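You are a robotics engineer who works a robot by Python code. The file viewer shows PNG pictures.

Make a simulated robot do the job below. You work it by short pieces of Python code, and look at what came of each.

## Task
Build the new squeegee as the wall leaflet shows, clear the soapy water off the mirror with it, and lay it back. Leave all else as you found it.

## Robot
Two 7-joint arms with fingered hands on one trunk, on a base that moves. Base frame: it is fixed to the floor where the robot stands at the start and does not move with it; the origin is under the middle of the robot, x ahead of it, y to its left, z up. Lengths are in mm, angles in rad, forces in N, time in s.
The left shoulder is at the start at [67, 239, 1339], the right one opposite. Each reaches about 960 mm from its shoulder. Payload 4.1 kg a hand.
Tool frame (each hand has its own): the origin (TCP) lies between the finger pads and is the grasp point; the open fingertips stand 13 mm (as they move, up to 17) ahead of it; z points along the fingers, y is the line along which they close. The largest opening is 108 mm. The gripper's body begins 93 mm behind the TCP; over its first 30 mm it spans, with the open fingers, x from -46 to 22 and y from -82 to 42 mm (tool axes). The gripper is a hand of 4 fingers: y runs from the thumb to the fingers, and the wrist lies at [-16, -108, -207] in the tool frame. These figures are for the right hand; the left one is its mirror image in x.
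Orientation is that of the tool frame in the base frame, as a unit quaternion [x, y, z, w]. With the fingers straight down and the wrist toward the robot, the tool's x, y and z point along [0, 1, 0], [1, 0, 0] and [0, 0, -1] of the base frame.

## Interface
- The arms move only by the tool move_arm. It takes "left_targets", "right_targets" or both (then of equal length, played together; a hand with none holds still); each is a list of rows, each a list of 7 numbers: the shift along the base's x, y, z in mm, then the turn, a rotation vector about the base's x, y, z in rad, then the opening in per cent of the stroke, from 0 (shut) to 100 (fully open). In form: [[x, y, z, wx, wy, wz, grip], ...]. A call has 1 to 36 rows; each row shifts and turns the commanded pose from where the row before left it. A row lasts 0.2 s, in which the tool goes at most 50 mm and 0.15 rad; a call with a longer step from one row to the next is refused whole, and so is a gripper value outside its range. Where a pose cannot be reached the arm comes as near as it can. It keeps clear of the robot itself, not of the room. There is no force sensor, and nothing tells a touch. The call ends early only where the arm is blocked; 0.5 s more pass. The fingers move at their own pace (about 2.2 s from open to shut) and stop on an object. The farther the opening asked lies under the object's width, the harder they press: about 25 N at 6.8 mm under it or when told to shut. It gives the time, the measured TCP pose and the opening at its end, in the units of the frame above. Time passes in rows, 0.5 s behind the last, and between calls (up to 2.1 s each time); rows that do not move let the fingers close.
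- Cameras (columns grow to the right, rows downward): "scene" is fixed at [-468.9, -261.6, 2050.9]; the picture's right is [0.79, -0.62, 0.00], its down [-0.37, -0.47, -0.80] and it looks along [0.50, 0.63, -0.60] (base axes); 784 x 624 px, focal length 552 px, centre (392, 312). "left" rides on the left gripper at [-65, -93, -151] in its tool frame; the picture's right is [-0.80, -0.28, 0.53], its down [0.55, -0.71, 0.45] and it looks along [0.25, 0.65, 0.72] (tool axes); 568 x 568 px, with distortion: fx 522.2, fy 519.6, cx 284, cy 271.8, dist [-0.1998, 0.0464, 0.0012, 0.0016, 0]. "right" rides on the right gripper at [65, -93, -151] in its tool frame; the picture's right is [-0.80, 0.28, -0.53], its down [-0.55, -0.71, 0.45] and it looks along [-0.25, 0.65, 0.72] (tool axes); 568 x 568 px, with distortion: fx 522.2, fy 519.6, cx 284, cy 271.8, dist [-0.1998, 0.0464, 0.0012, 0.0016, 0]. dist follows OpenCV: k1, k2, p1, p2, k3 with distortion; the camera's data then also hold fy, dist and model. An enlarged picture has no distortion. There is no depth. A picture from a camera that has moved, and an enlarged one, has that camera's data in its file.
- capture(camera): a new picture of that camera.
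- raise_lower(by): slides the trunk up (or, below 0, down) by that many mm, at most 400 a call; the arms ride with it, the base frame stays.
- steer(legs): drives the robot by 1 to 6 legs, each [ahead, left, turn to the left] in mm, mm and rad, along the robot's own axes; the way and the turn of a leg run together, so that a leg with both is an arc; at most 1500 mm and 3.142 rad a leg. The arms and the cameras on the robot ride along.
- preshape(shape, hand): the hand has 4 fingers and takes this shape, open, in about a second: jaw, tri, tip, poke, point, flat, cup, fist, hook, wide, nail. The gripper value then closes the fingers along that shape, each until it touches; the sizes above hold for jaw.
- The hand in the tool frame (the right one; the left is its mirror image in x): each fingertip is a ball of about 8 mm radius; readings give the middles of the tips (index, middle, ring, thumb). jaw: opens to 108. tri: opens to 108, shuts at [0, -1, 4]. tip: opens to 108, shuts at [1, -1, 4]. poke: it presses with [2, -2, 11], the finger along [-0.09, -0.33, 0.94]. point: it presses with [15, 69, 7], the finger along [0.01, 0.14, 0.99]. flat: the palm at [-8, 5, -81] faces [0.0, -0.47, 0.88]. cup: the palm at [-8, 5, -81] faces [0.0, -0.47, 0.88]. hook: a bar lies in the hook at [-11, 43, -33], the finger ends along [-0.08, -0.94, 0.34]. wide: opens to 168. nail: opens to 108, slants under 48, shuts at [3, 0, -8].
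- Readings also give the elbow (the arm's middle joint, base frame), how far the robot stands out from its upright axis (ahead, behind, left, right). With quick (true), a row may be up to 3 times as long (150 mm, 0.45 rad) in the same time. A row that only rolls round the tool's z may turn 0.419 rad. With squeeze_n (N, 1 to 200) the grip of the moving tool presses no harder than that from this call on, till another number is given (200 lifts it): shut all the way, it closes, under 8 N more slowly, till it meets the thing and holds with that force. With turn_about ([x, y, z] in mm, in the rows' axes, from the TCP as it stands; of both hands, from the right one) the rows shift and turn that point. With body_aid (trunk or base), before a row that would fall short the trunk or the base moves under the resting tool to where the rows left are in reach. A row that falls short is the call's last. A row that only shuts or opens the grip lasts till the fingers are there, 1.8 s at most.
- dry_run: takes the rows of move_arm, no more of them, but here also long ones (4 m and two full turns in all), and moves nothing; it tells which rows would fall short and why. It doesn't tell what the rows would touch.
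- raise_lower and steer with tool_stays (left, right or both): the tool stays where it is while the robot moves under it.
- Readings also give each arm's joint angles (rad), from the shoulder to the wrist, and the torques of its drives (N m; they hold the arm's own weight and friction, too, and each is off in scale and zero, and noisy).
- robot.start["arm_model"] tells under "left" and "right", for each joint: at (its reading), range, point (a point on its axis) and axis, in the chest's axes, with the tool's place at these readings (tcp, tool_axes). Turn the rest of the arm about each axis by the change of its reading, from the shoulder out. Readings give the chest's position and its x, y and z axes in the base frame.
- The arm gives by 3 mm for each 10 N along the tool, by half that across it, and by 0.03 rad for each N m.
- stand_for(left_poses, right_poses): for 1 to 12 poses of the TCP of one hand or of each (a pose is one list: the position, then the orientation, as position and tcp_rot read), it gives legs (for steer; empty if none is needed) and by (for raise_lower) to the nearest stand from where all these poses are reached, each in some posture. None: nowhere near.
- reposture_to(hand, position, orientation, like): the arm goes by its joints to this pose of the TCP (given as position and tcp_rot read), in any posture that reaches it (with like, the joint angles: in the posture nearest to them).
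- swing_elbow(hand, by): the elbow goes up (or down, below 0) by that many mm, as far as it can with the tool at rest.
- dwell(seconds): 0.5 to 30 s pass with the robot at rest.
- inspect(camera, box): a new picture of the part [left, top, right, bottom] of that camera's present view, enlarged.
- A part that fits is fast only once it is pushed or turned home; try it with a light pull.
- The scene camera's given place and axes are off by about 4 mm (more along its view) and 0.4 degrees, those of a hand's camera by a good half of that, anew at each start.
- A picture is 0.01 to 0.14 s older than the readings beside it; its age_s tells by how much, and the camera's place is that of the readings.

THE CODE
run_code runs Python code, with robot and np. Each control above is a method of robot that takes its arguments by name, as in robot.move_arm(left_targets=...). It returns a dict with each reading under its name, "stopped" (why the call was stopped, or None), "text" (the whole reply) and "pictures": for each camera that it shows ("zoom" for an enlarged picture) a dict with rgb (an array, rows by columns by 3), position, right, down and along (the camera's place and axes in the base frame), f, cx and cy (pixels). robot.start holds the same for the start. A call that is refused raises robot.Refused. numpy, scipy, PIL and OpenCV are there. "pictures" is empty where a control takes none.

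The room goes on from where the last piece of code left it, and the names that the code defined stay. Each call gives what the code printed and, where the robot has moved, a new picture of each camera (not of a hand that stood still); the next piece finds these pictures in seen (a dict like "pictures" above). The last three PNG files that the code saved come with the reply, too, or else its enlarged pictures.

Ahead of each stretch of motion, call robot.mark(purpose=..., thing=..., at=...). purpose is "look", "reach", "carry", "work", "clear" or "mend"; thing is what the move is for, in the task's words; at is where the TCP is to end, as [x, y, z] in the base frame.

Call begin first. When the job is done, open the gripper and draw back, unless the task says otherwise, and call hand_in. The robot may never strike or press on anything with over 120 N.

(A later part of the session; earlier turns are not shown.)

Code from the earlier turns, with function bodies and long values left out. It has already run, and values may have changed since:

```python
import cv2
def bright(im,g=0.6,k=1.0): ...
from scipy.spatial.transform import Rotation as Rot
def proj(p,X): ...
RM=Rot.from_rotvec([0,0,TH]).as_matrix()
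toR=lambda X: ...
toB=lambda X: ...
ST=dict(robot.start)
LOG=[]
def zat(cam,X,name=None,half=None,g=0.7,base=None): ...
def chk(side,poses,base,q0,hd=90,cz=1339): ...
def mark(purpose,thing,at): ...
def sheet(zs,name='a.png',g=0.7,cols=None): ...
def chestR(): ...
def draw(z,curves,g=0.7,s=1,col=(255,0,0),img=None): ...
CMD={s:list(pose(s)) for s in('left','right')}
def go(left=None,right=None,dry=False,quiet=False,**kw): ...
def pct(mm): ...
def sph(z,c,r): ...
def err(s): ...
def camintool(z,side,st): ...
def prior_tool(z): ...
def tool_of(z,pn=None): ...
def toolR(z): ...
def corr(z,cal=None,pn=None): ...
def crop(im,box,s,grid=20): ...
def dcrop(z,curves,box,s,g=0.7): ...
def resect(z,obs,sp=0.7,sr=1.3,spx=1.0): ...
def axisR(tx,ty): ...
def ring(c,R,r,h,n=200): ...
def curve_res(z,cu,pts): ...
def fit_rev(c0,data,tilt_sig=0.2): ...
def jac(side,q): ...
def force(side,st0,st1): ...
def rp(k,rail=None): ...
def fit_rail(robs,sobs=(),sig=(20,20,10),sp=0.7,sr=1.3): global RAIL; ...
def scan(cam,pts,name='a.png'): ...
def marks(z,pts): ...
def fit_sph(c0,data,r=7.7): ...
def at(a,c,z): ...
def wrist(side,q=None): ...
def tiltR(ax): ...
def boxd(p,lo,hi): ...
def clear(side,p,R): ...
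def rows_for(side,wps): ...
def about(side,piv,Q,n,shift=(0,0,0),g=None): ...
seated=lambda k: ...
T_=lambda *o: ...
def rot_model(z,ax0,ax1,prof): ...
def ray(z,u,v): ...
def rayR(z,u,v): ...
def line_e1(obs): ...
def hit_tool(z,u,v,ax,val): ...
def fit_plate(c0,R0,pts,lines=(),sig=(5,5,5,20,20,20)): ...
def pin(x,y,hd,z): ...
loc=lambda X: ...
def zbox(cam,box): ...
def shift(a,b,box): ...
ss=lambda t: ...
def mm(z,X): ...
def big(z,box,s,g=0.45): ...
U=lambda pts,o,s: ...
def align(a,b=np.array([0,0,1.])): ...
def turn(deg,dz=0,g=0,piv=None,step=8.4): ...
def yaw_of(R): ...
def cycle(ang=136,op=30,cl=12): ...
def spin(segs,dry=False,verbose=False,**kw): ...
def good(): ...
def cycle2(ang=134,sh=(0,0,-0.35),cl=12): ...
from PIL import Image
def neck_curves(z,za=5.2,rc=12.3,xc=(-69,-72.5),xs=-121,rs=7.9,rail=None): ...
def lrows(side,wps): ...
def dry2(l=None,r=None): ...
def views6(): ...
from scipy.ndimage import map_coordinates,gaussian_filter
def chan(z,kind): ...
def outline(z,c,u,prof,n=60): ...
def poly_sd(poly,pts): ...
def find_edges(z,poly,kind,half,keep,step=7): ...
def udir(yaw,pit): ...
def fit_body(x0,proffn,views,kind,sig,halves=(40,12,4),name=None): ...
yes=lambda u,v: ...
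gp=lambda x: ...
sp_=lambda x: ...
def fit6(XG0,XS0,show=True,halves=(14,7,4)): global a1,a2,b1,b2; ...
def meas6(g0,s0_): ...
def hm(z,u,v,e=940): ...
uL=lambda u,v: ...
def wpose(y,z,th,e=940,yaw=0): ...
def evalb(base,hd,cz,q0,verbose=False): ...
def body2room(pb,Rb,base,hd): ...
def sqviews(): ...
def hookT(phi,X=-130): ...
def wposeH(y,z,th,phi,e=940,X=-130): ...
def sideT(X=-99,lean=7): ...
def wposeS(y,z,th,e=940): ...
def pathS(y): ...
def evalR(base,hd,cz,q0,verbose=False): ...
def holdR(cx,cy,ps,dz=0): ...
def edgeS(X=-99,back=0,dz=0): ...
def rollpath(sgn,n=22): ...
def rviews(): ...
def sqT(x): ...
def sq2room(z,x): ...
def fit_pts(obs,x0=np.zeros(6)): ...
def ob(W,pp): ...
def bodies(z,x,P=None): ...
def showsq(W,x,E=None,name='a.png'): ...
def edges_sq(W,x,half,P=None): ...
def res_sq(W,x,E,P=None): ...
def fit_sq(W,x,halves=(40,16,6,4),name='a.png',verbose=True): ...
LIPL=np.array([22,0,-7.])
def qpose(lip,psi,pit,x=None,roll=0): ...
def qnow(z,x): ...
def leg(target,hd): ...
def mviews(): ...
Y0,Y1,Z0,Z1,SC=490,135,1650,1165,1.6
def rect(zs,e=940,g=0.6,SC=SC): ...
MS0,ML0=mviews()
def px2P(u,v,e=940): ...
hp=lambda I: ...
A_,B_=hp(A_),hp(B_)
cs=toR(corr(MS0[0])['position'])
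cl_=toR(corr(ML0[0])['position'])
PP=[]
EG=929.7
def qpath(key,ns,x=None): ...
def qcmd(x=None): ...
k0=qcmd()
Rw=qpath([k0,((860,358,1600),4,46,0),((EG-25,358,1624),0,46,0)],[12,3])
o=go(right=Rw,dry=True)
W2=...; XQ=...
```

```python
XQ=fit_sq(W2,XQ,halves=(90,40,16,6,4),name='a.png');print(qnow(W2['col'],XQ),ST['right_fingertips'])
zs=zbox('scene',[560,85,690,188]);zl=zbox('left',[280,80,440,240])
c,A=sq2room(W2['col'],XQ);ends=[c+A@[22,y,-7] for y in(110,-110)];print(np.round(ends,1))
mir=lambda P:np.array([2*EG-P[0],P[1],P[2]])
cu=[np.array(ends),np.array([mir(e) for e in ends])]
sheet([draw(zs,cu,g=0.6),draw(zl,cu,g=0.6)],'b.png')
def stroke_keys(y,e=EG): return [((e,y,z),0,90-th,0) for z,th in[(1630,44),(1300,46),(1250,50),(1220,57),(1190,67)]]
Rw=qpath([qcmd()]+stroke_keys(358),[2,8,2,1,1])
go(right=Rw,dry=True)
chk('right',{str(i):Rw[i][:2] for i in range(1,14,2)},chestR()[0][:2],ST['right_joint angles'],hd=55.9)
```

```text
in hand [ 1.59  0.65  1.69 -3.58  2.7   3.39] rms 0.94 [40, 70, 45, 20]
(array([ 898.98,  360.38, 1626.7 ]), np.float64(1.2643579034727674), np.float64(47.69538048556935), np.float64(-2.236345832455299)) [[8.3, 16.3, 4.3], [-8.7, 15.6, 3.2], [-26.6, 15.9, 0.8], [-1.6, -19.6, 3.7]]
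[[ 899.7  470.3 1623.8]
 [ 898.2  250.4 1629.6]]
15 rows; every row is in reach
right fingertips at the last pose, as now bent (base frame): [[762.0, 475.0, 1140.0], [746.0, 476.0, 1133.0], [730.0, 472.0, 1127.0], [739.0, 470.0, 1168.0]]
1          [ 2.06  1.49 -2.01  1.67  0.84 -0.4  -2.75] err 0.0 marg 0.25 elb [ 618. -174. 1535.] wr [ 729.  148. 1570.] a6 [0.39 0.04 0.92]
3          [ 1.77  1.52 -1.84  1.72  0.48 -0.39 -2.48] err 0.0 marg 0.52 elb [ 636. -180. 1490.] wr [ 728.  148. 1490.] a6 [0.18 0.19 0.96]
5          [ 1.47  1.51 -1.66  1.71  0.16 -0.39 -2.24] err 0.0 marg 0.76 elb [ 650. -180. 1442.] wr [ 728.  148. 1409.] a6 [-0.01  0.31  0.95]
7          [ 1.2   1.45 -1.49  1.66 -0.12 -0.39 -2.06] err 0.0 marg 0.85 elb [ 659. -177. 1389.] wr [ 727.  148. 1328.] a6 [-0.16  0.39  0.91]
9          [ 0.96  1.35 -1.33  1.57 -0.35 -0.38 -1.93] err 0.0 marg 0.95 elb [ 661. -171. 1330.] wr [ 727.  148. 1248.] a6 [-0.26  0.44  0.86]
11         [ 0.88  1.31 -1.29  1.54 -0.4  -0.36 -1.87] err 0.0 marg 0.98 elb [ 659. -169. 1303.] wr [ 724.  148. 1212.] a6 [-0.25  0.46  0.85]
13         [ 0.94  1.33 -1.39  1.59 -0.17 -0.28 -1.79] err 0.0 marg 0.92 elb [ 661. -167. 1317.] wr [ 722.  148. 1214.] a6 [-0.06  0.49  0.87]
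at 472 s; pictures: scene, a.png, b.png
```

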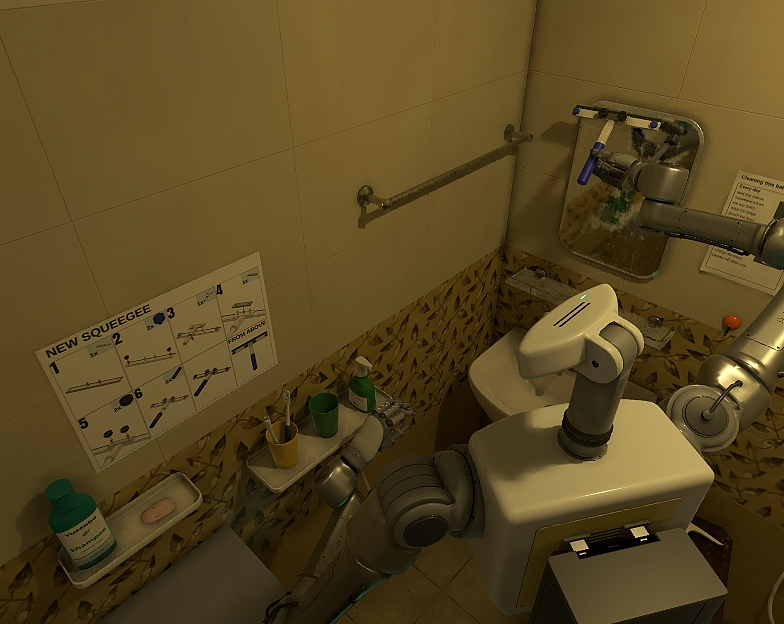

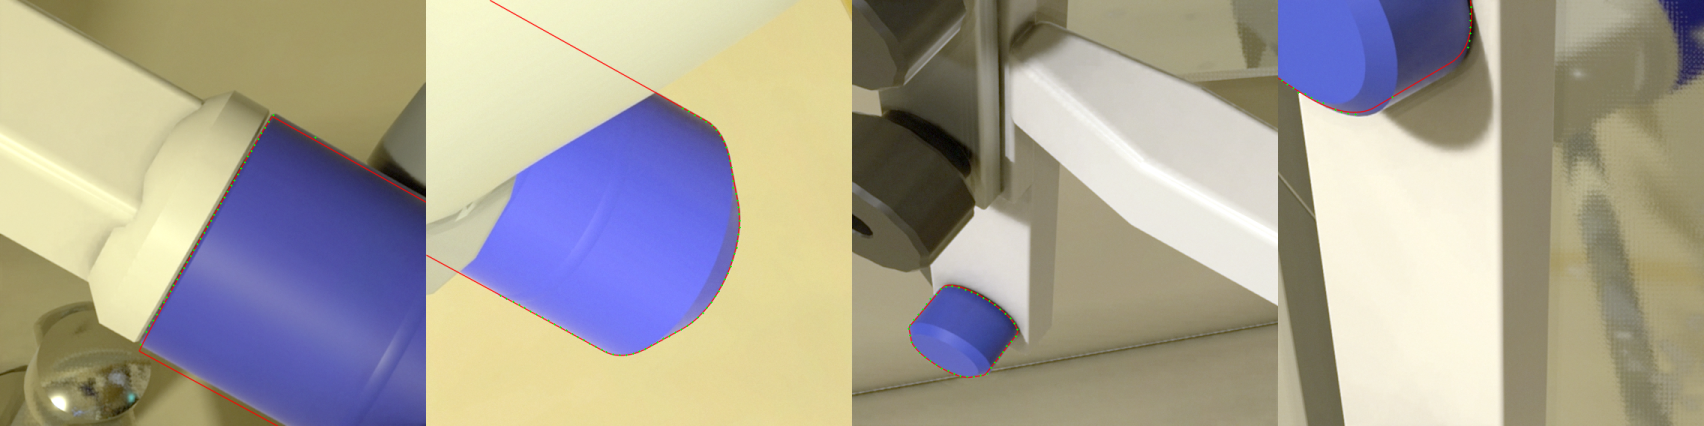

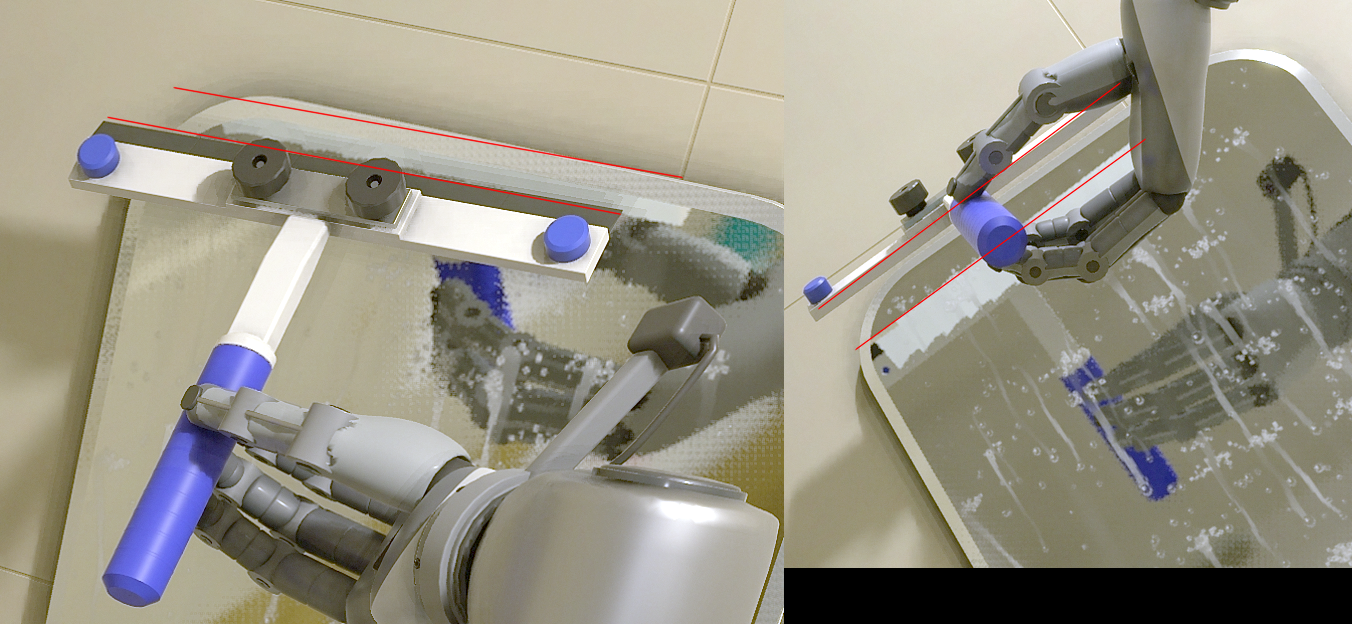

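```python
for n,X,a,b in[('plugL',[0,99,10.4],(97,151),(32,286)),('end',[-181.9,0,4.7],(131,587),(217,244)),('nutL',[0,24,24.2],(260,160),(121,188))]:
    P=T_((zs,*a),(zl,*b));M=c+A@np.array(X);print(n,P[0].round(1),P[1].round(1),'model',M.round(1),'diff',(P[0]-M).round(1))
for X,uv in[([0,-99,10.4],(567,233)),([22,-110,-7],(621,213)),([22,110,-7],(103,121)),([0,99,10.4],(97,151)),([-181.9,0,4.7],(131,587))]: print(proj(corr(zs),toB(c+A@np.array(X))).round(1),uv)
```

```text
plugL [ 872.3  460.3 1617.8] [1. 1.] model [ 872.   459.4 1619.5] diff [ 0.3  0.9 -1.7]
end [ 756.5  356.  1489. ] [1.6 1.6] model [ 753.1  357.6 1483.8] diff [ 3.4 -1.6  5.2]
nutL [ 863.1  385.2 1631.3] [0.9 0.9] model [ 861.3  384.7 1630.8] diff [1.9 0.4 0.5]
[560.1 236.8] (567, 233)
[620.  213.7] (621, 213)
[107.2 116.8] (103, 121)
[ 97.  146.6] (97, 151)
[117.2 598.5] (131, 587)
at 472 s; pictures: none, as the robot has not moved
```

```python
stF=dict(ST);XF=XQ.copy()
Rw=qpath([qcmd(),((925,358,1631),-0.6,46,0),((931,358,1630.5),-0.6,46,0),((938,358,1623.5),-0.6,46,0)],[3,2,2])
mark('work','soapy water on the mirror',Rw[-1][0])
r=go(right=Rw)
def look(box=None,name='b.png'):
    global W2,XQ,zs,zl
    W2=rviews();XQ=fit_sq(W2,XQ,halves=(90,40,16,6,4),name='a.png');c,A=sq2room(W2['col'],XQ);ends=[c+A@[22,y,-7] for y in(110,-110)]
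    print('lip',qnow(W2['col'],XQ),np.round(ends,1).tolist(),'\ntips',ST['right_fingertips'],'F',force('right',stF,ST))
    m=(ends[0]+ends[1])/2
    zs=zat('scene',m,half=66);zl=zat('left',m,half=80);sheet([zs,zl],name,g=0.6)
look()
```

```text
right t 473.8 tcp [ 842.84  355.73 1540.3 ] err [-1.75  0.14 -0.89] rot err mrad [-1.19 -6.37  4.08] gap 19.7 
   q [ 2.04  1.51 -2.    1.67  0.81 -0.39 -2.74] tau [19.44 -1.17 10.34 -5.5  -1.05  0.17  0.05] elbow [ 617. -173. 1530.]
["right joints allow a turn about the tool's z of: [0.175, -3.316]"]
in hand [ 0.89  1.52  1.36 -3.34  0.66  4.65] rms 1.2 [57, 70, 45, 31]
lip (array([ 932.68,  362.05, 1626.  ]), np.float64(1.4933462156402424), np.float64(48.45420467252189), np.float64(-1.285813869335442)) [[931.7, 472.0, 1624.4], [933.7, 252.1, 1627.6]] 
tips [[8.3, 16.3, 4.3], [-8.5, 17.1, 4.8], [-26.6, 15.9, 0.8], [-1.6, -19.6, 3.7]] F [-3.05 -2.3  -0.5 ]
at 474 s; pictures: scene, right, a.png, b.png
```

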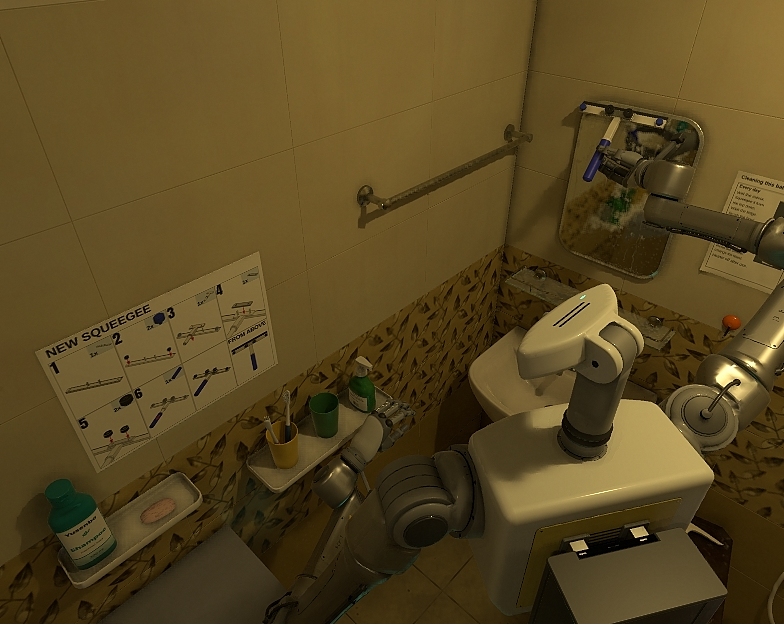

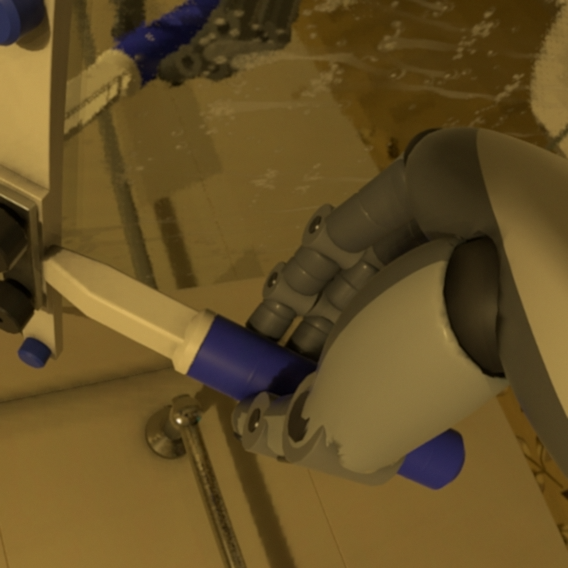

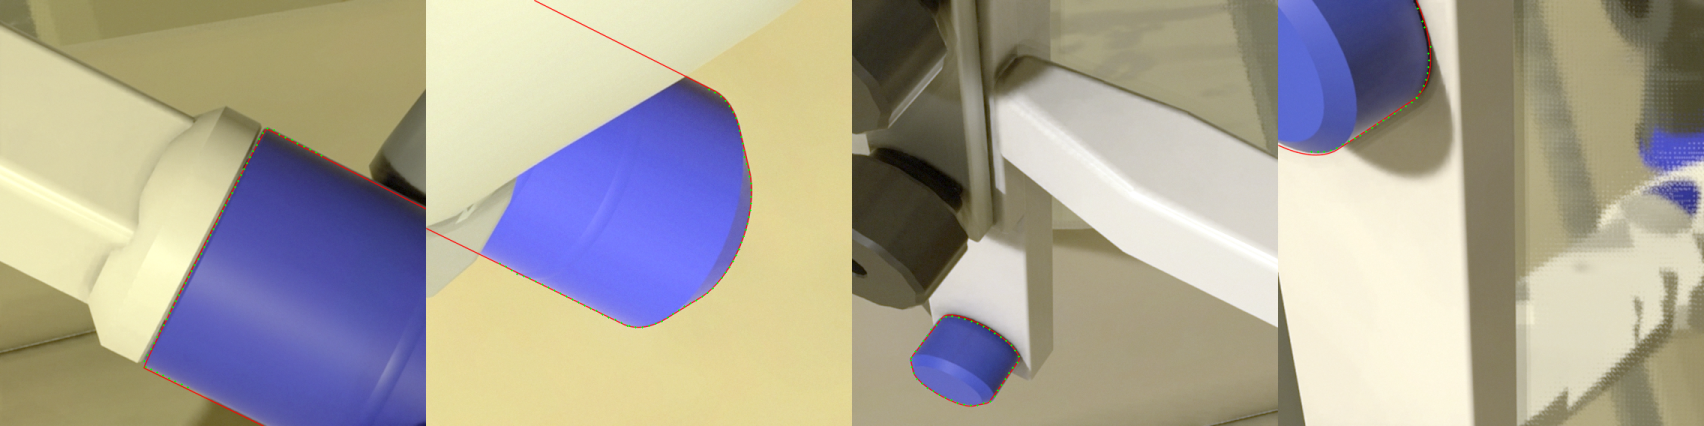

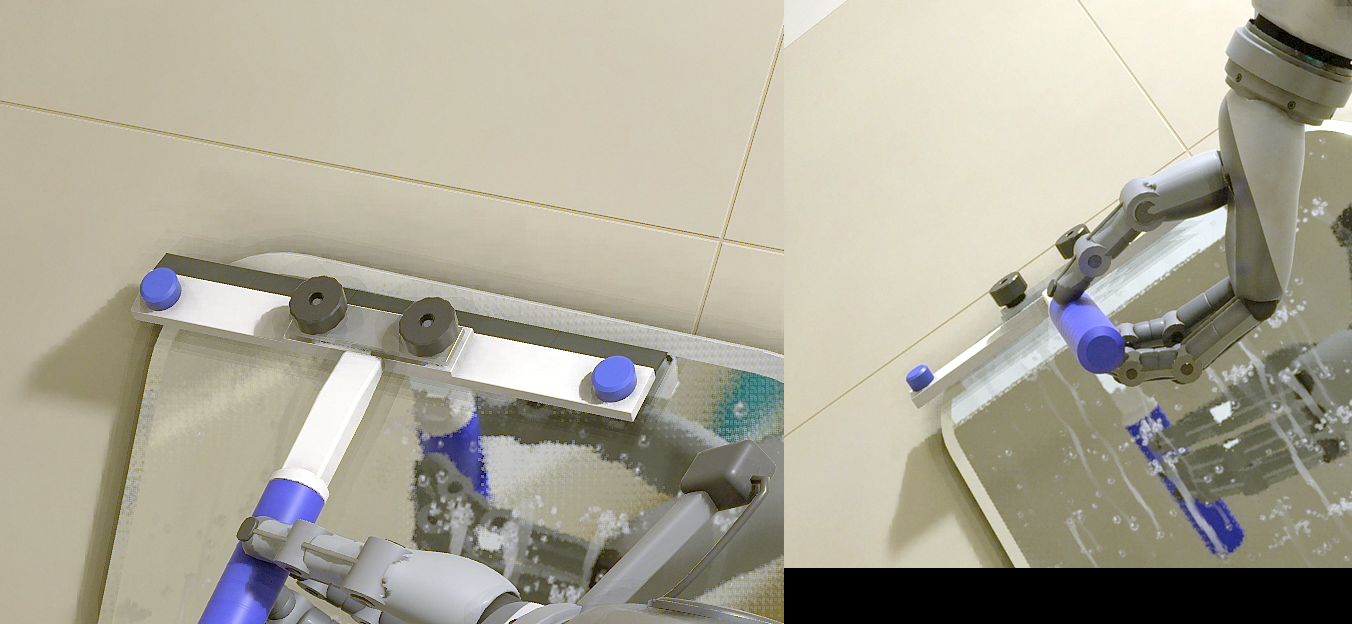

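```python
Rw=qpath([qcmd(XF),((940,358,1610),-0.6,46,0),((940.5,358,1520),-0.6,46,0)],[2,4],x=XF)
mark('work','soapy water on the mirror',Rw[-1][0])
r=go(right=Rw);look()
zs2=zbox('scene',[560,92,720,219]);sheet([zs2],'c.png',g=0.6)
```

```text
right t 475.7 tcp [ 846.58  355.07 1439.4 ] err [-0.51 -0.52  1.71] rot err mrad [-0.8  -7.6   2.66] gap 19.7 
   q [ 1.67  1.53 -1.78  1.7   0.34 -0.37 -2.39] tau [20.28  6.03 10.67 -4.27 -0.47 -0.46  0.11] elbow [ 637. -178. 1474.]
["right joints allow a turn about the tool's z of: [0.349, -3.665]"]
in hand [ 0.66  1.66  1.68 -4.08 -1.15  4.61] rms 1.12 [32, 66, 45, 32]
lip (array([ 931.94,  361.93, 1528.09]), np.float64(1.2523993458383145), np.float64(50.313620829459126), np.float64(-1.9301360073728393)) [[932.4, 471.9, 1525.7], [931.5, 252.0, 1530.5]] 
tips [[8.3, 16.3, 4.3], [-8.5, 17.1, 4.8], [-26.6, 15.9, 0.8], [-1.6, -19.6, 3.7]] F [ 3.32 15.1  -0.23]
at 476 s; pictures: scene, right, a.png, b.png, c.png
```

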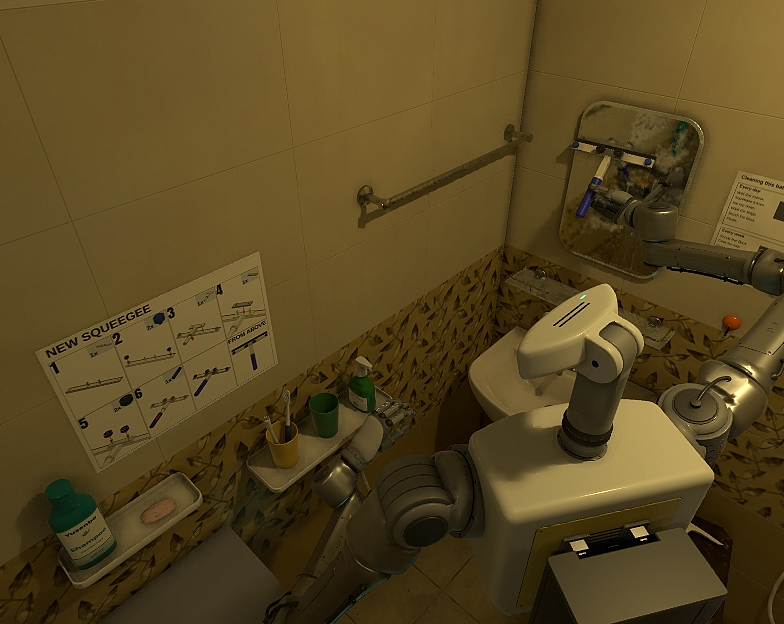

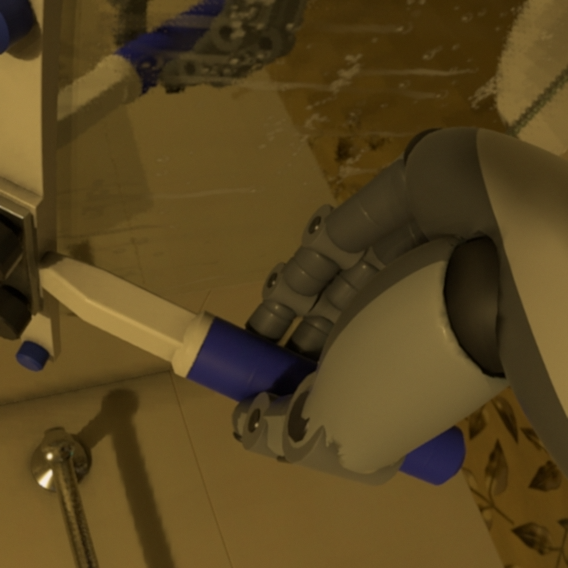

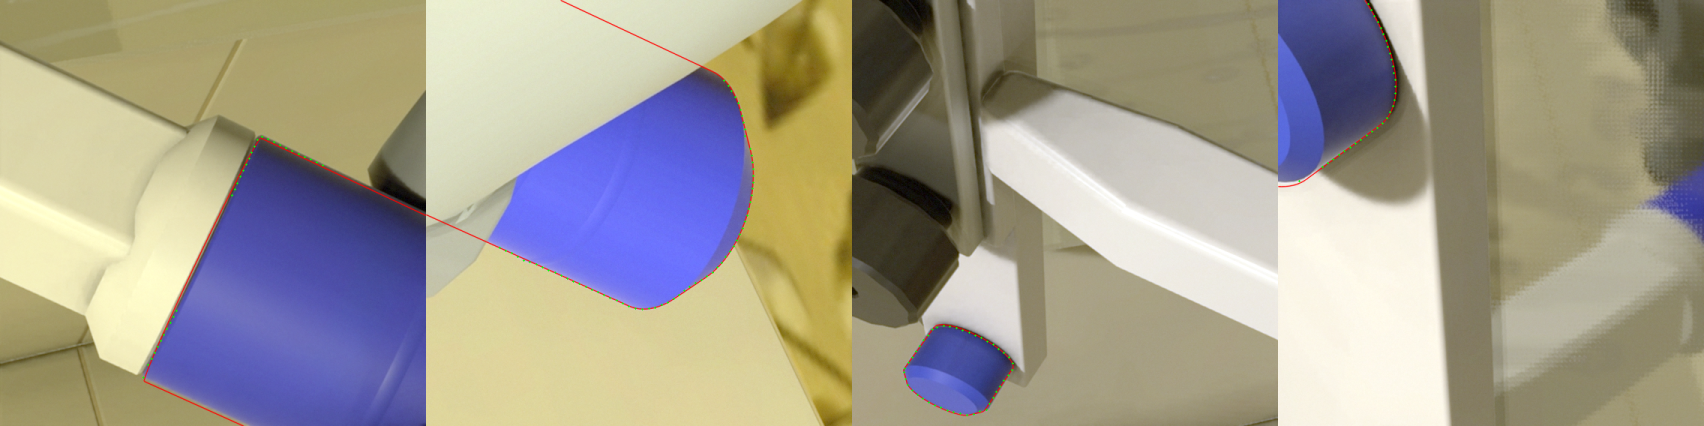

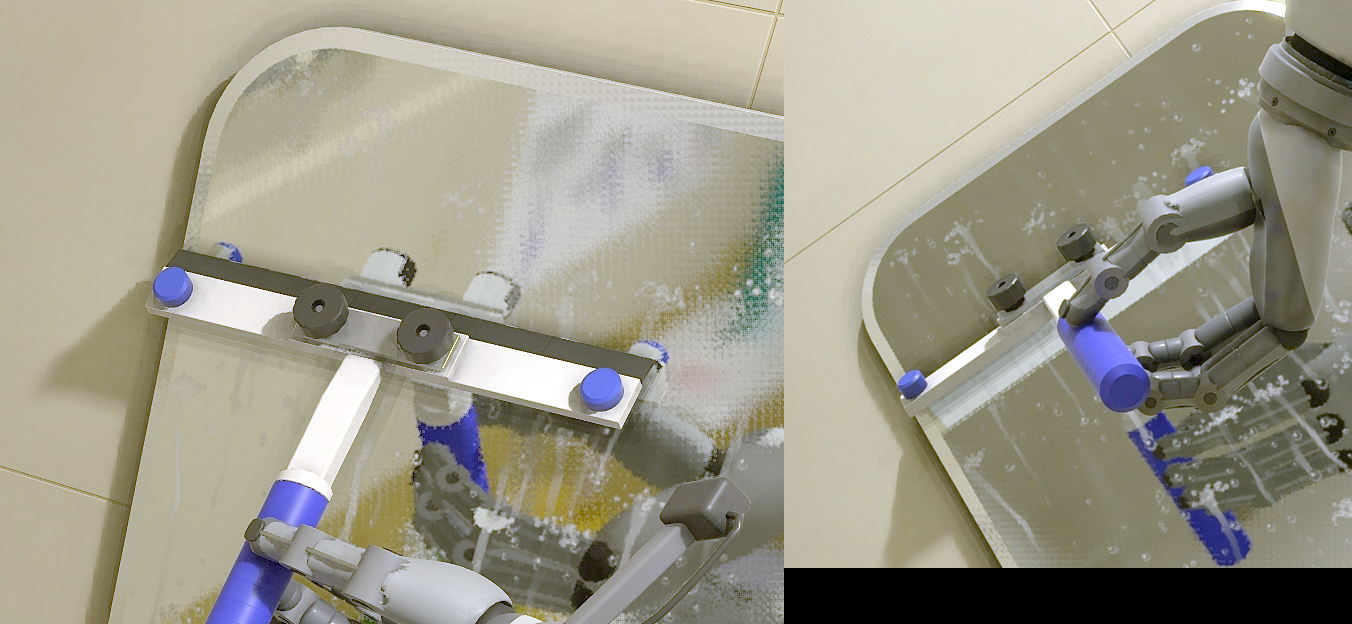

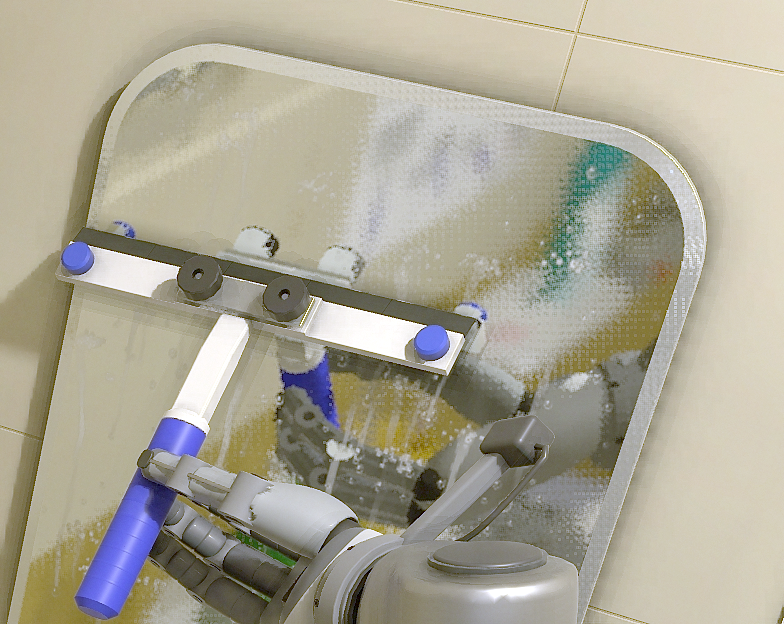

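```python
MS1,ML1=mviews()
cut=lambda im:cv2.resize(im[:260],None,fx=1.5,fy=1.5,interpolation=cv2.INTER_CUBIC)
Image.fromarray(np.vstack([np.hstack([cut(rect(ML0,EG)),cut(rect(ML1,EG))]),np.hstack([cut(rect(MS0,EG)),cut(rect(MS1,EG))])])).save('a.png')
ze=zat('scene',np.array([930,262,1530.]),half=22);ze2=zat('scene',np.array([930,462,1526.]),half=22);sheet([ze,ze2],'b.png',g=0.6)
for l in LOG[-4:]: print(l['clock'],l['right_joint angles'],l['right_joint torques'])
```

```text
466.2 [0.853, 1.555, -1.312, 2.321, -0.96, -0.19, -1.721] [13.75, 12.33, 8.22, 2.9, 0.18, -1.19, -0.14]
470.1 [2.075, 1.532, -1.993, 1.772, 0.763, -0.489, -2.71] [18.5, -1.45, 11.02, -4.35, -1.4, 0.32, -0.07]
473.8 [2.04, 1.51, -1.997, 1.667, 0.812, -0.394, -2.742] [19.44, -1.17, 10.34, -5.5, -1.05, 0.17, 0.05]
475.7 [1.669, 1.532, -1.785, 1.696, 0.339, -0.37, -2.388] [20.28, 6.03, 10.67, -4.27, -0.47, -0.46, 0.11]
at 476 s; pictures: a.png, b.png
```

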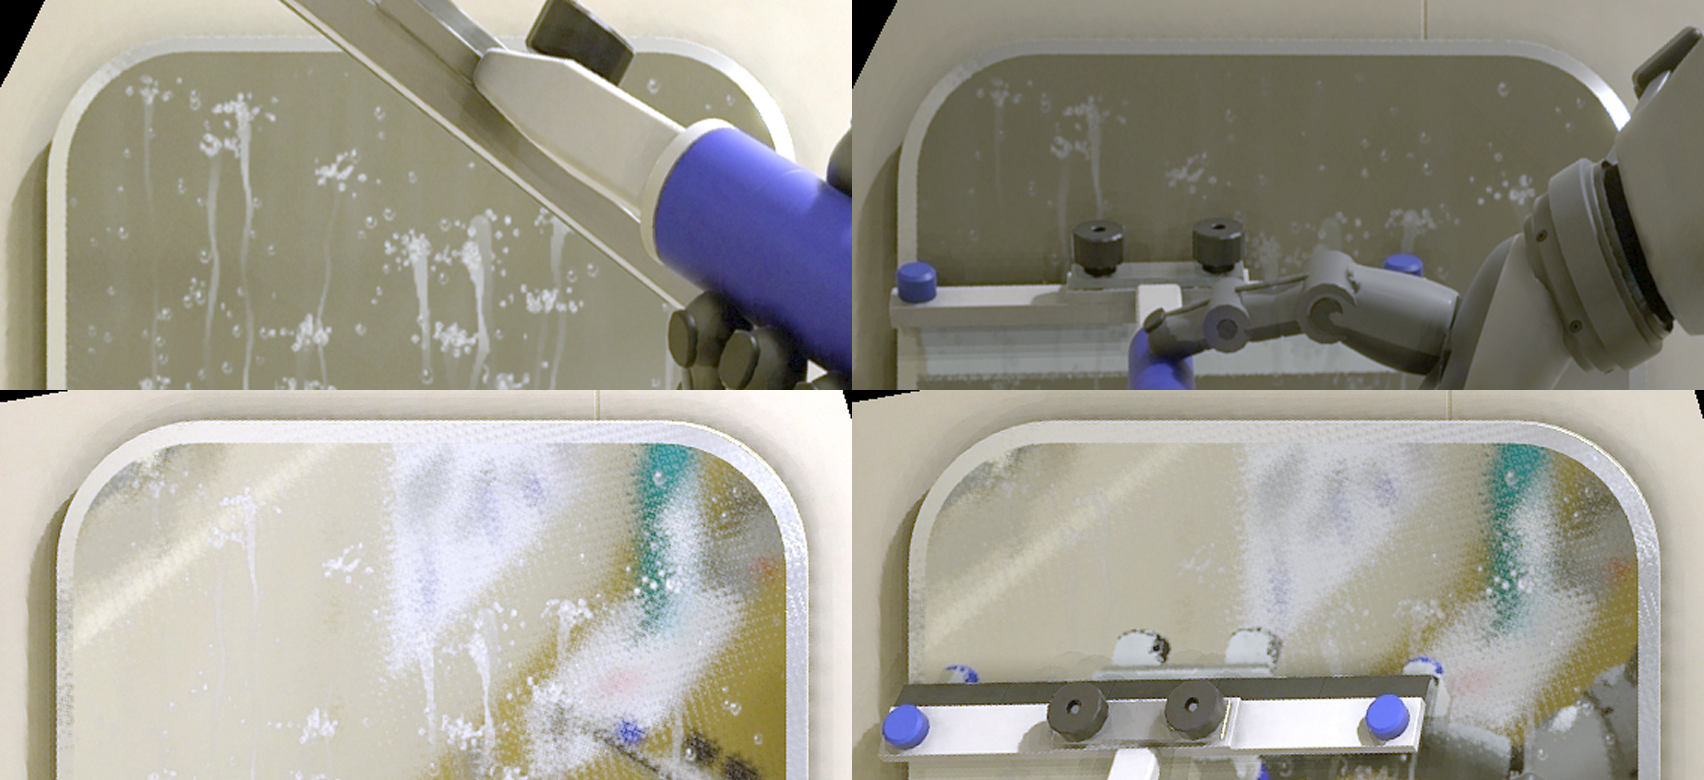

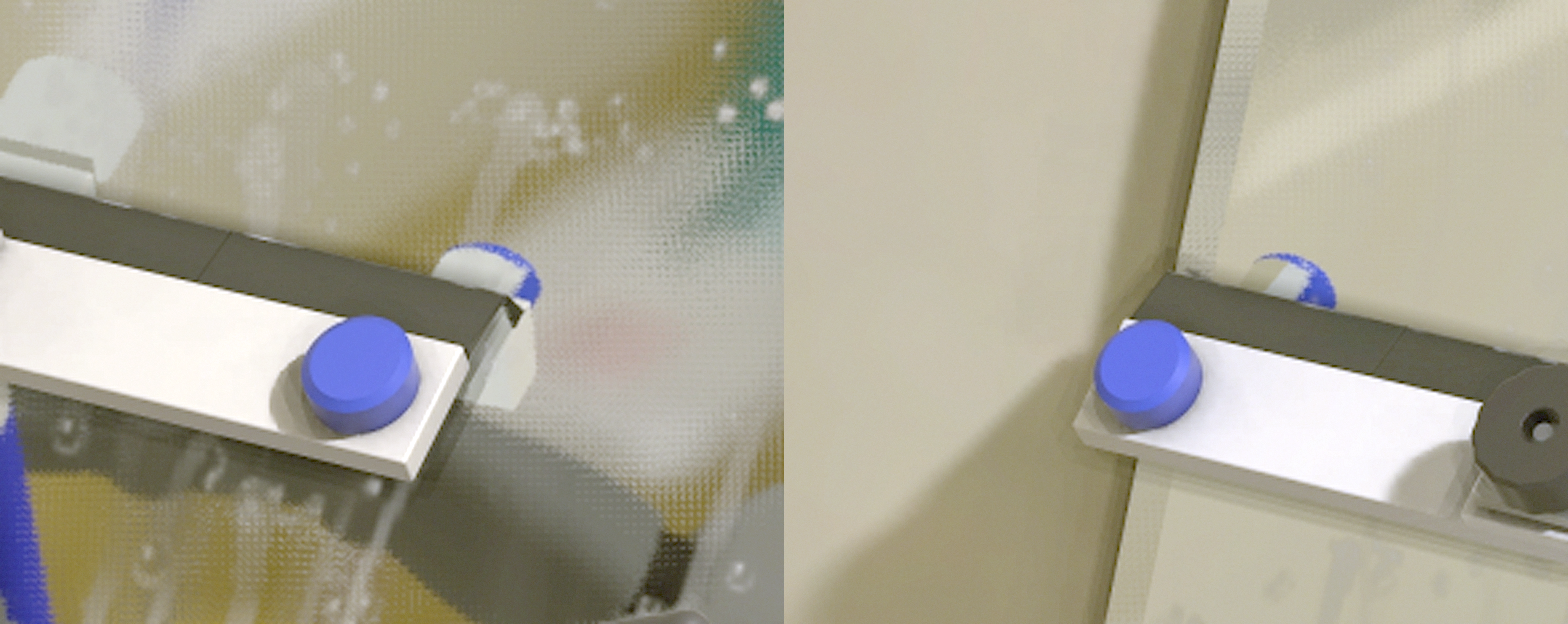

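```python
XL=XQ.copy();XL[4]=-5.2
k0=qcmd(XL);print(k0)
Rw=qpath([k0,((933.5,360,1514),0.6,45,-0.6),((933.5,360,1425),0.6,45,-0.6)],[3,4],x=XL)
mark('work','soapy water on the mirror',Rw[-1][0])
r=go(right=Rw);look()
MS1,ML1=mviews()
cut=lambda im:cv2.resize(im[:400],None,fx=1.3,fy=1.3,interpolation=cv2.INTER_CUBIC)
Image.fromarray(np.vstack([np.hstack([cut(rect(ML0,EG)),cut(rect(ML1,EG))]),np.hstack([cut(rect(MS0,EG)),cut(rect(MS1,EG))])])).save('c.png')
```

```text
(array([ 928.09,  361.21, 1531.47]), np.float64(1.1252517352279965), np.float64(53.89749455382306), np.float64(-2.097731141182012))
right t 477.7 tcp [ 835.58  353.17 1345.7 ] err [-3.42 -1.54  0.89] rot err mrad [-3.58 -9.7   4.38] gap 19.1 
   q [ 1.4   1.51 -1.63  1.71  0.16 -0.33 -2.15] tau [19.41 10.06 10.63 -2.99 -0.32 -0.56  0.11] elbow [ 648. -180. 1429.]
["right joints allow a turn about the tool's z of: [5.411, -3.491]"]
in hand [ 0.52  1.83  2.17 -5.11 -3.42  3.97] rms 0.97 [11, 63, 46, 37]
lip (array([ 931.36,  358.75, 1424.06]), np.float64(0.29007747731893924), np.float64(43.71329015816544), np.float64(-1.3255377658431273)) [[932.6, 468.7, 1422.2], [930.2, 248.8, 1425.9]] 
tips [[8.9, 15.0, 3.2], [-8.5, 17.1, 4.8], [-27.1, 17.2, 0.7], [-1.4, -20.7, 2.1]] F [ 7.2  25.68 -2.37]
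at 478 s; pictures: scene, right, a.png, b.png, c.png
```

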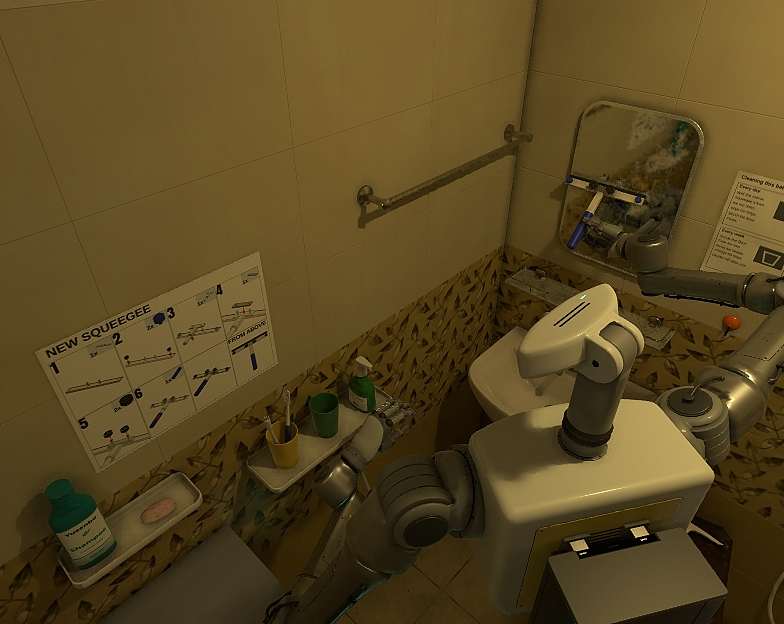

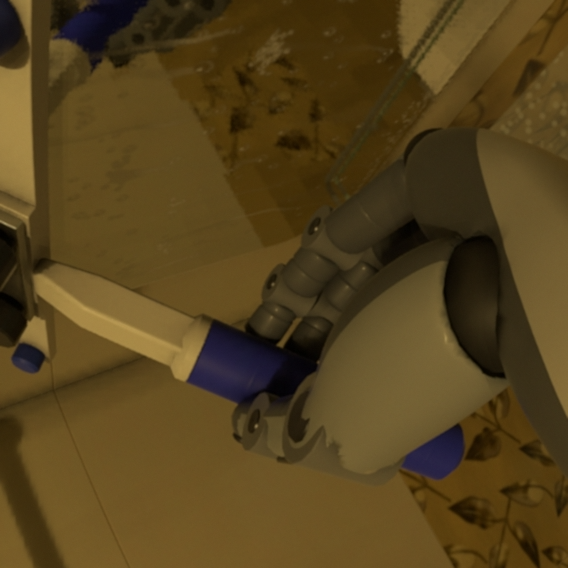

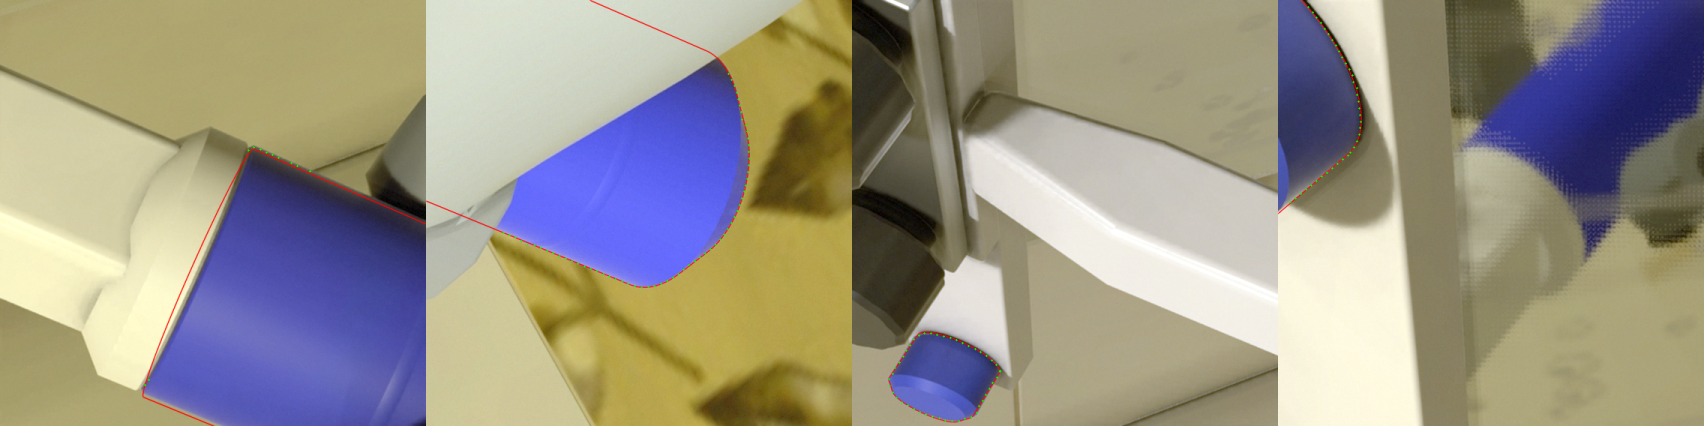

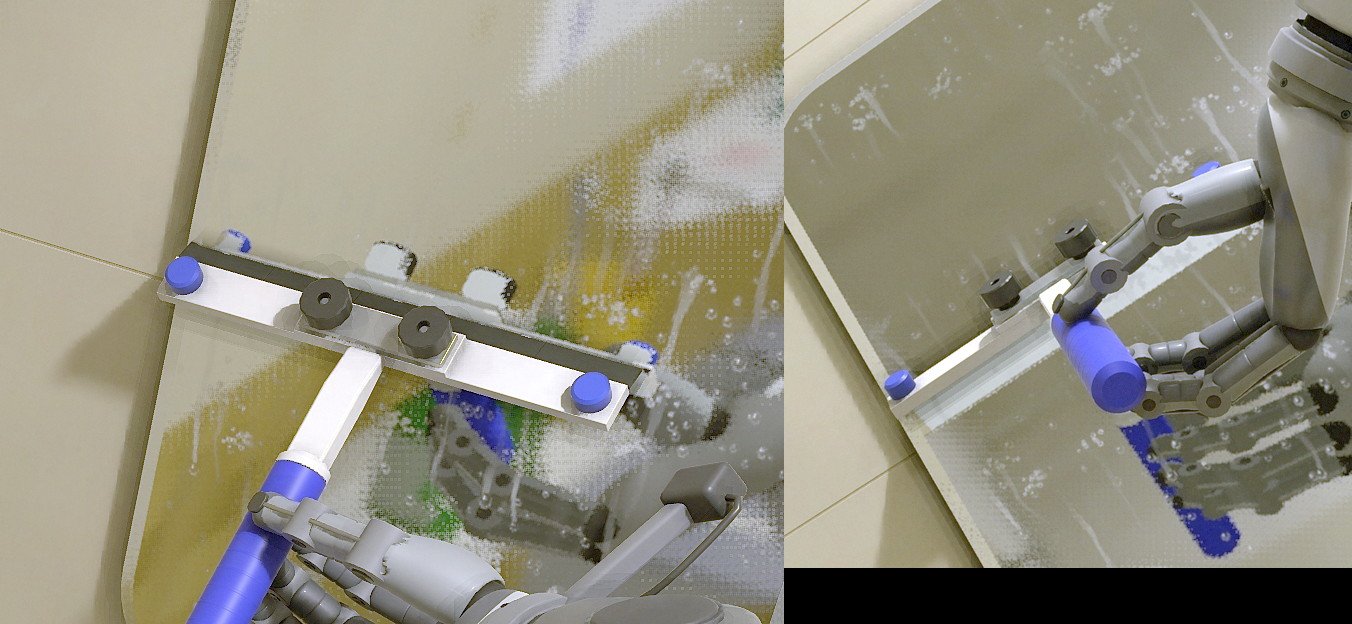

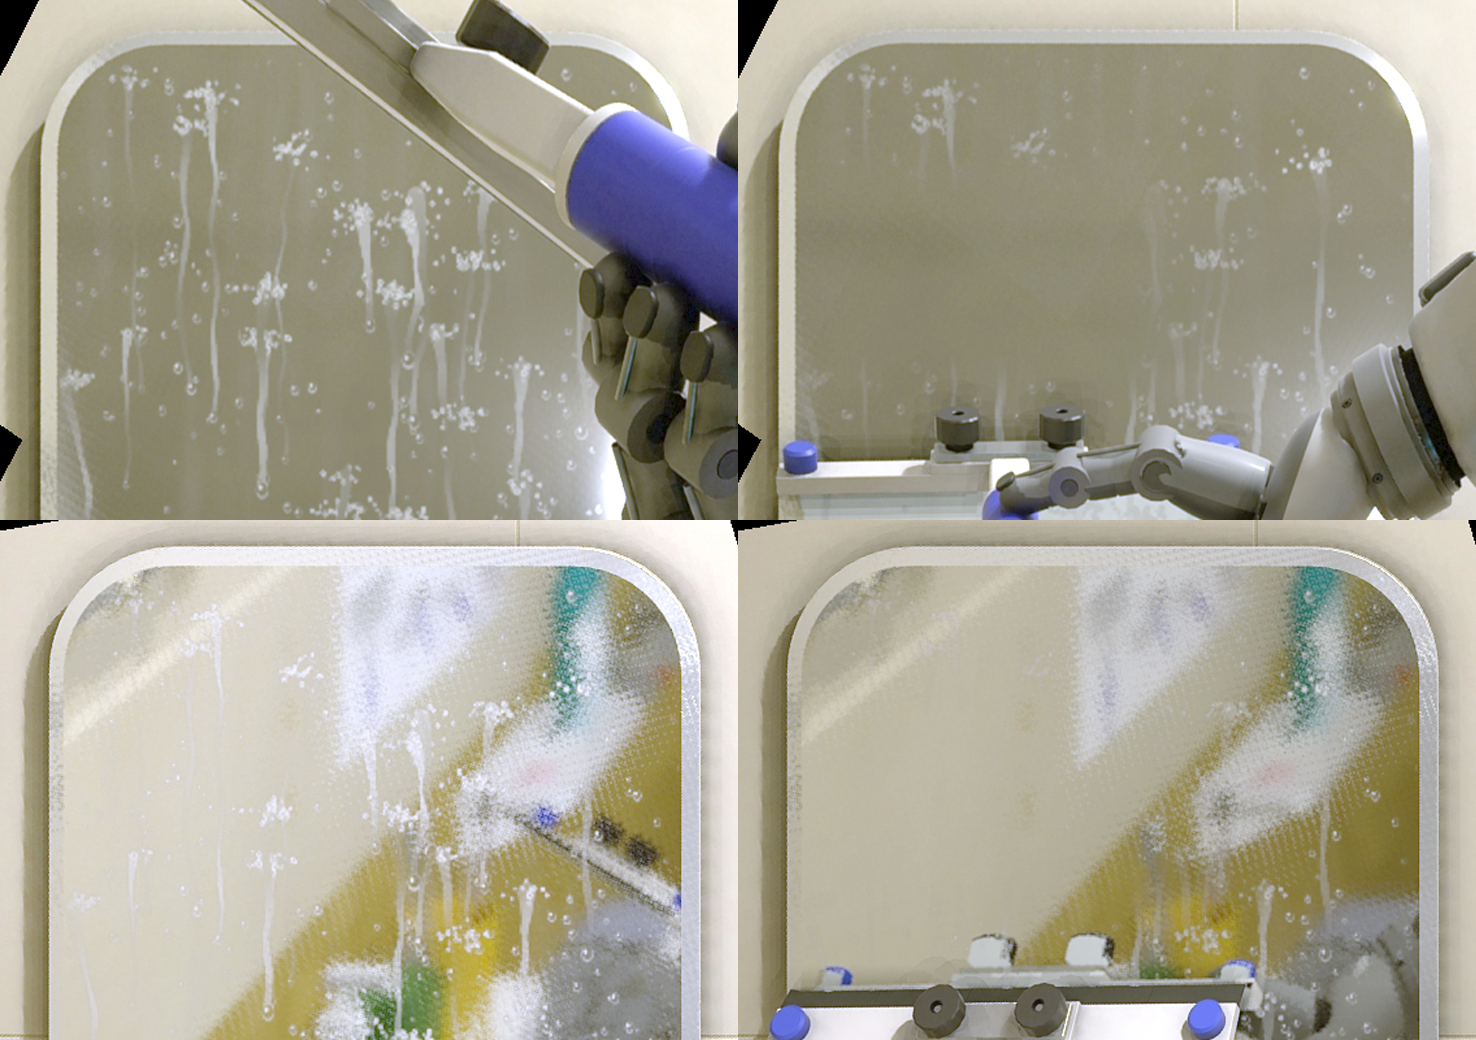

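```python
p,R=toolR(W2['col'])
HP=[((9,42,-37),10.5),((-10,42,-37),10.5),((-28,40,-40),10.5),((9,29,-11),9.5),((-10,29,-11),9.5),((-28,28,-14),9.5),((9,33,-82),13),((-10,33,-82),13),((-30,31,-84),13),((-28,17,0),10),((-36,20,-110),18)]
zl=zat('left',p+R@[-10,20,-40],half=60)
cu=[sph(zl,p+R@np.array(c),r_) for c,r_ in HP];cu=[c if isinstance(c,np.ndarray) else c[0] for c in cu]
sheet([draw(zl,cu,s=1.5)],'a.png')
def shelf_clear(p,R,x):
    out=[]
    o,A=sqT(x);pts=[(p+R@np.array(c),r_) for c,r_ in HP]+[(p+R@(o+A@[xx,0,4.7]),12.4) for xx in range(-180,-70,10)]
    for P,r_ in pts:
        d1=np.hypot(P[0]-838,P[2]-1080)-3-r_;d2=np.hypot(max(835-P[0],0),max(P[2]-1058,0))-r_;out.append(min(d1,d2))
    return round(min(out),1)
XL=XQ.copy()
for z_ in(1260,1230,1210,1195,1185,1175):
    print(z_,[(th,shelf_clear(*qpose((932,360,z_),0,90-th,x=XL),XL)) for th in(45,50,55,60,65,70)])
```

```text
1260 [(45, np.float64(25.2)), (50, np.float64(38.4)), (55, np.float64(51.6)), (60, np.float64(64.7)), (65, np.float64(77.4)), (70, np.float64(89.3))]
1230 [(45, np.float64(-2.0)), (50, np.float64(10.8)), (55, np.float64(24.1)), (60, np.float64(36.9)), (65, np.float64(48.5)), (70, np.float64(60.9))]
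1210 [(45, np.float64(-7.6)), (50, np.float64(-4.8)), (55, np.float64(6.7)), (60, np.float64(17.9)), (65, np.float64(30.2)), (70, np.float64(41.4))]
1195 [(45, np.float64(-9.4)), (50, np.float64(-10.9)), (55, np.float64(-7.7)), (60, np.float64(5.0)), (65, np.float64(16.8)), (70, np.float64(26.7))]
1185 [(45, np.float64(-13.0)), (50, np.float64(-9.8)), (55, np.float64(-10.7)), (60, np.float64(-2.4)), (65, np.float64(6.9)), (70, np.float64(17.2))]
1175 [(45, np.float64(-13.0)), (50, np.float64(-13.0)), (55, np.float64(-9.4)), (60, np.float64(-10.2)), (65, np.float64(-2.9)), (70, np.float64(8.0))]
at 478 s; pictures: a.png
```

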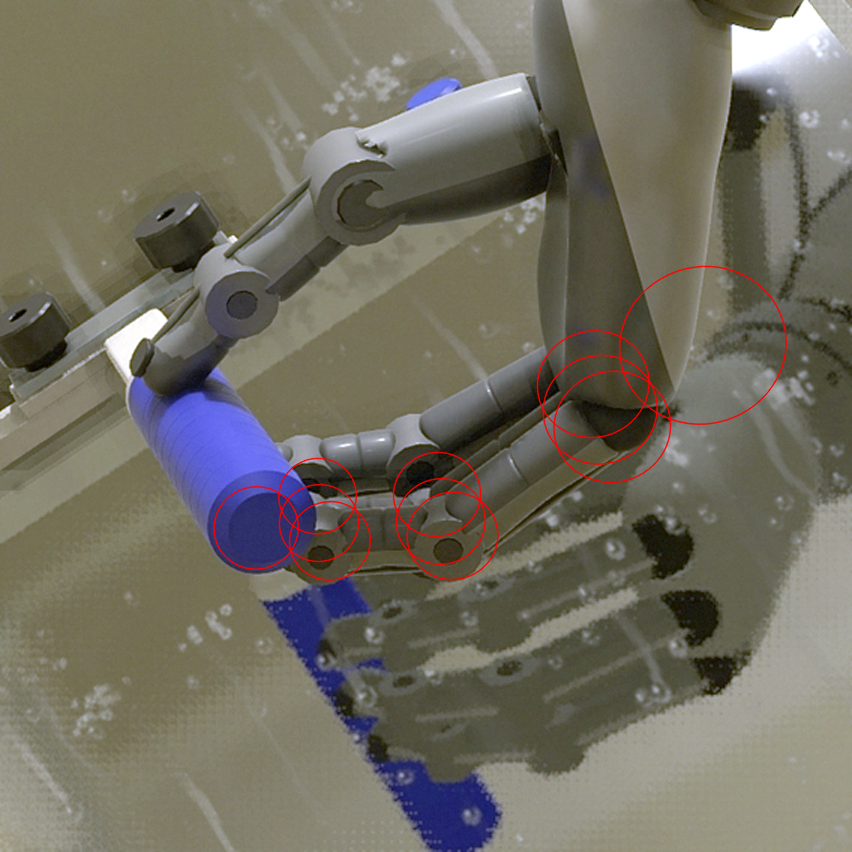

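```python
XL[4]=-5.2
def stroke_keys(y,e=933.5,ps=0.6,ro=-0.6): return [((e,y,z),ps,90-th,ro) for z,th in[(1265,45),(1232,52),(1211,58.5),(1196,63.5),(1189,66)]]
k0=qcmd(XL);print(k0)
Rw=qpath([k0]+stroke_keys(360),[7,2,2,1,1],x=XL)
print([shelf_clear(p,R,XQ) for p,R,_,_ in Rw[-7:]])
mark('work','soapy water on the mirror',Rw[-1][0])
r=go(right=Rw);look()
MS1,ML1=mviews();sheet([rect(ML1,EG),rect(MS1,EG)],'c.png')
```

```text
(array([ 933.16,  358.65, 1425.21]), np.float64(-0.2441901442708517), np.float64(44.94492612915052), np.float64(-1.0563925760738393))
[np.float64(30.9), np.float64(24.7), np.float64(18.2), np.float64(18.4), np.float64(15.3), np.float64(14.8), np.float64(12.5)]
right t 481.6 tcp [ 813.61  353.63 1149.  ] err [-3.31 -0.73  1.46] rot err mrad [ 3.36 -1.45  2.  ] gap 19.7 
   q [ 0.92  1.35 -1.35  1.58 -0.11 -0.18 -1.76] tau [19.68 15.71 11.16  0.03 -0.62 -0.39 -0.08] elbow [ 656. -172. 1319.]
["right joints allow a turn about the tool's z of: [5.411, -3.491]"]
in hand [ 1.3   2.06  0.57 -3.31  2.58  7.66] rms 0.92 [58, 74, 42, 15]
lip (array([ 935.45,  369.69, 1174.75]), np.float64(4.718511669920824), np.float64(16.491576099851315), np.float64(0.37863395809940803)) [[926.2, 479.3, 1175.4], [944.7, 260.1, 1174.0]] 
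tips [[8.8, 16.4, 4.2], [-8.5, 17.1, 4.8], [-26.1, 16.2, 0.1], [-1.2, -17.6, 2.8]] F [ 12.94  41.81 -15.45]
at 482 s; pictures: scene, right, a.png, b.png, c.png
```

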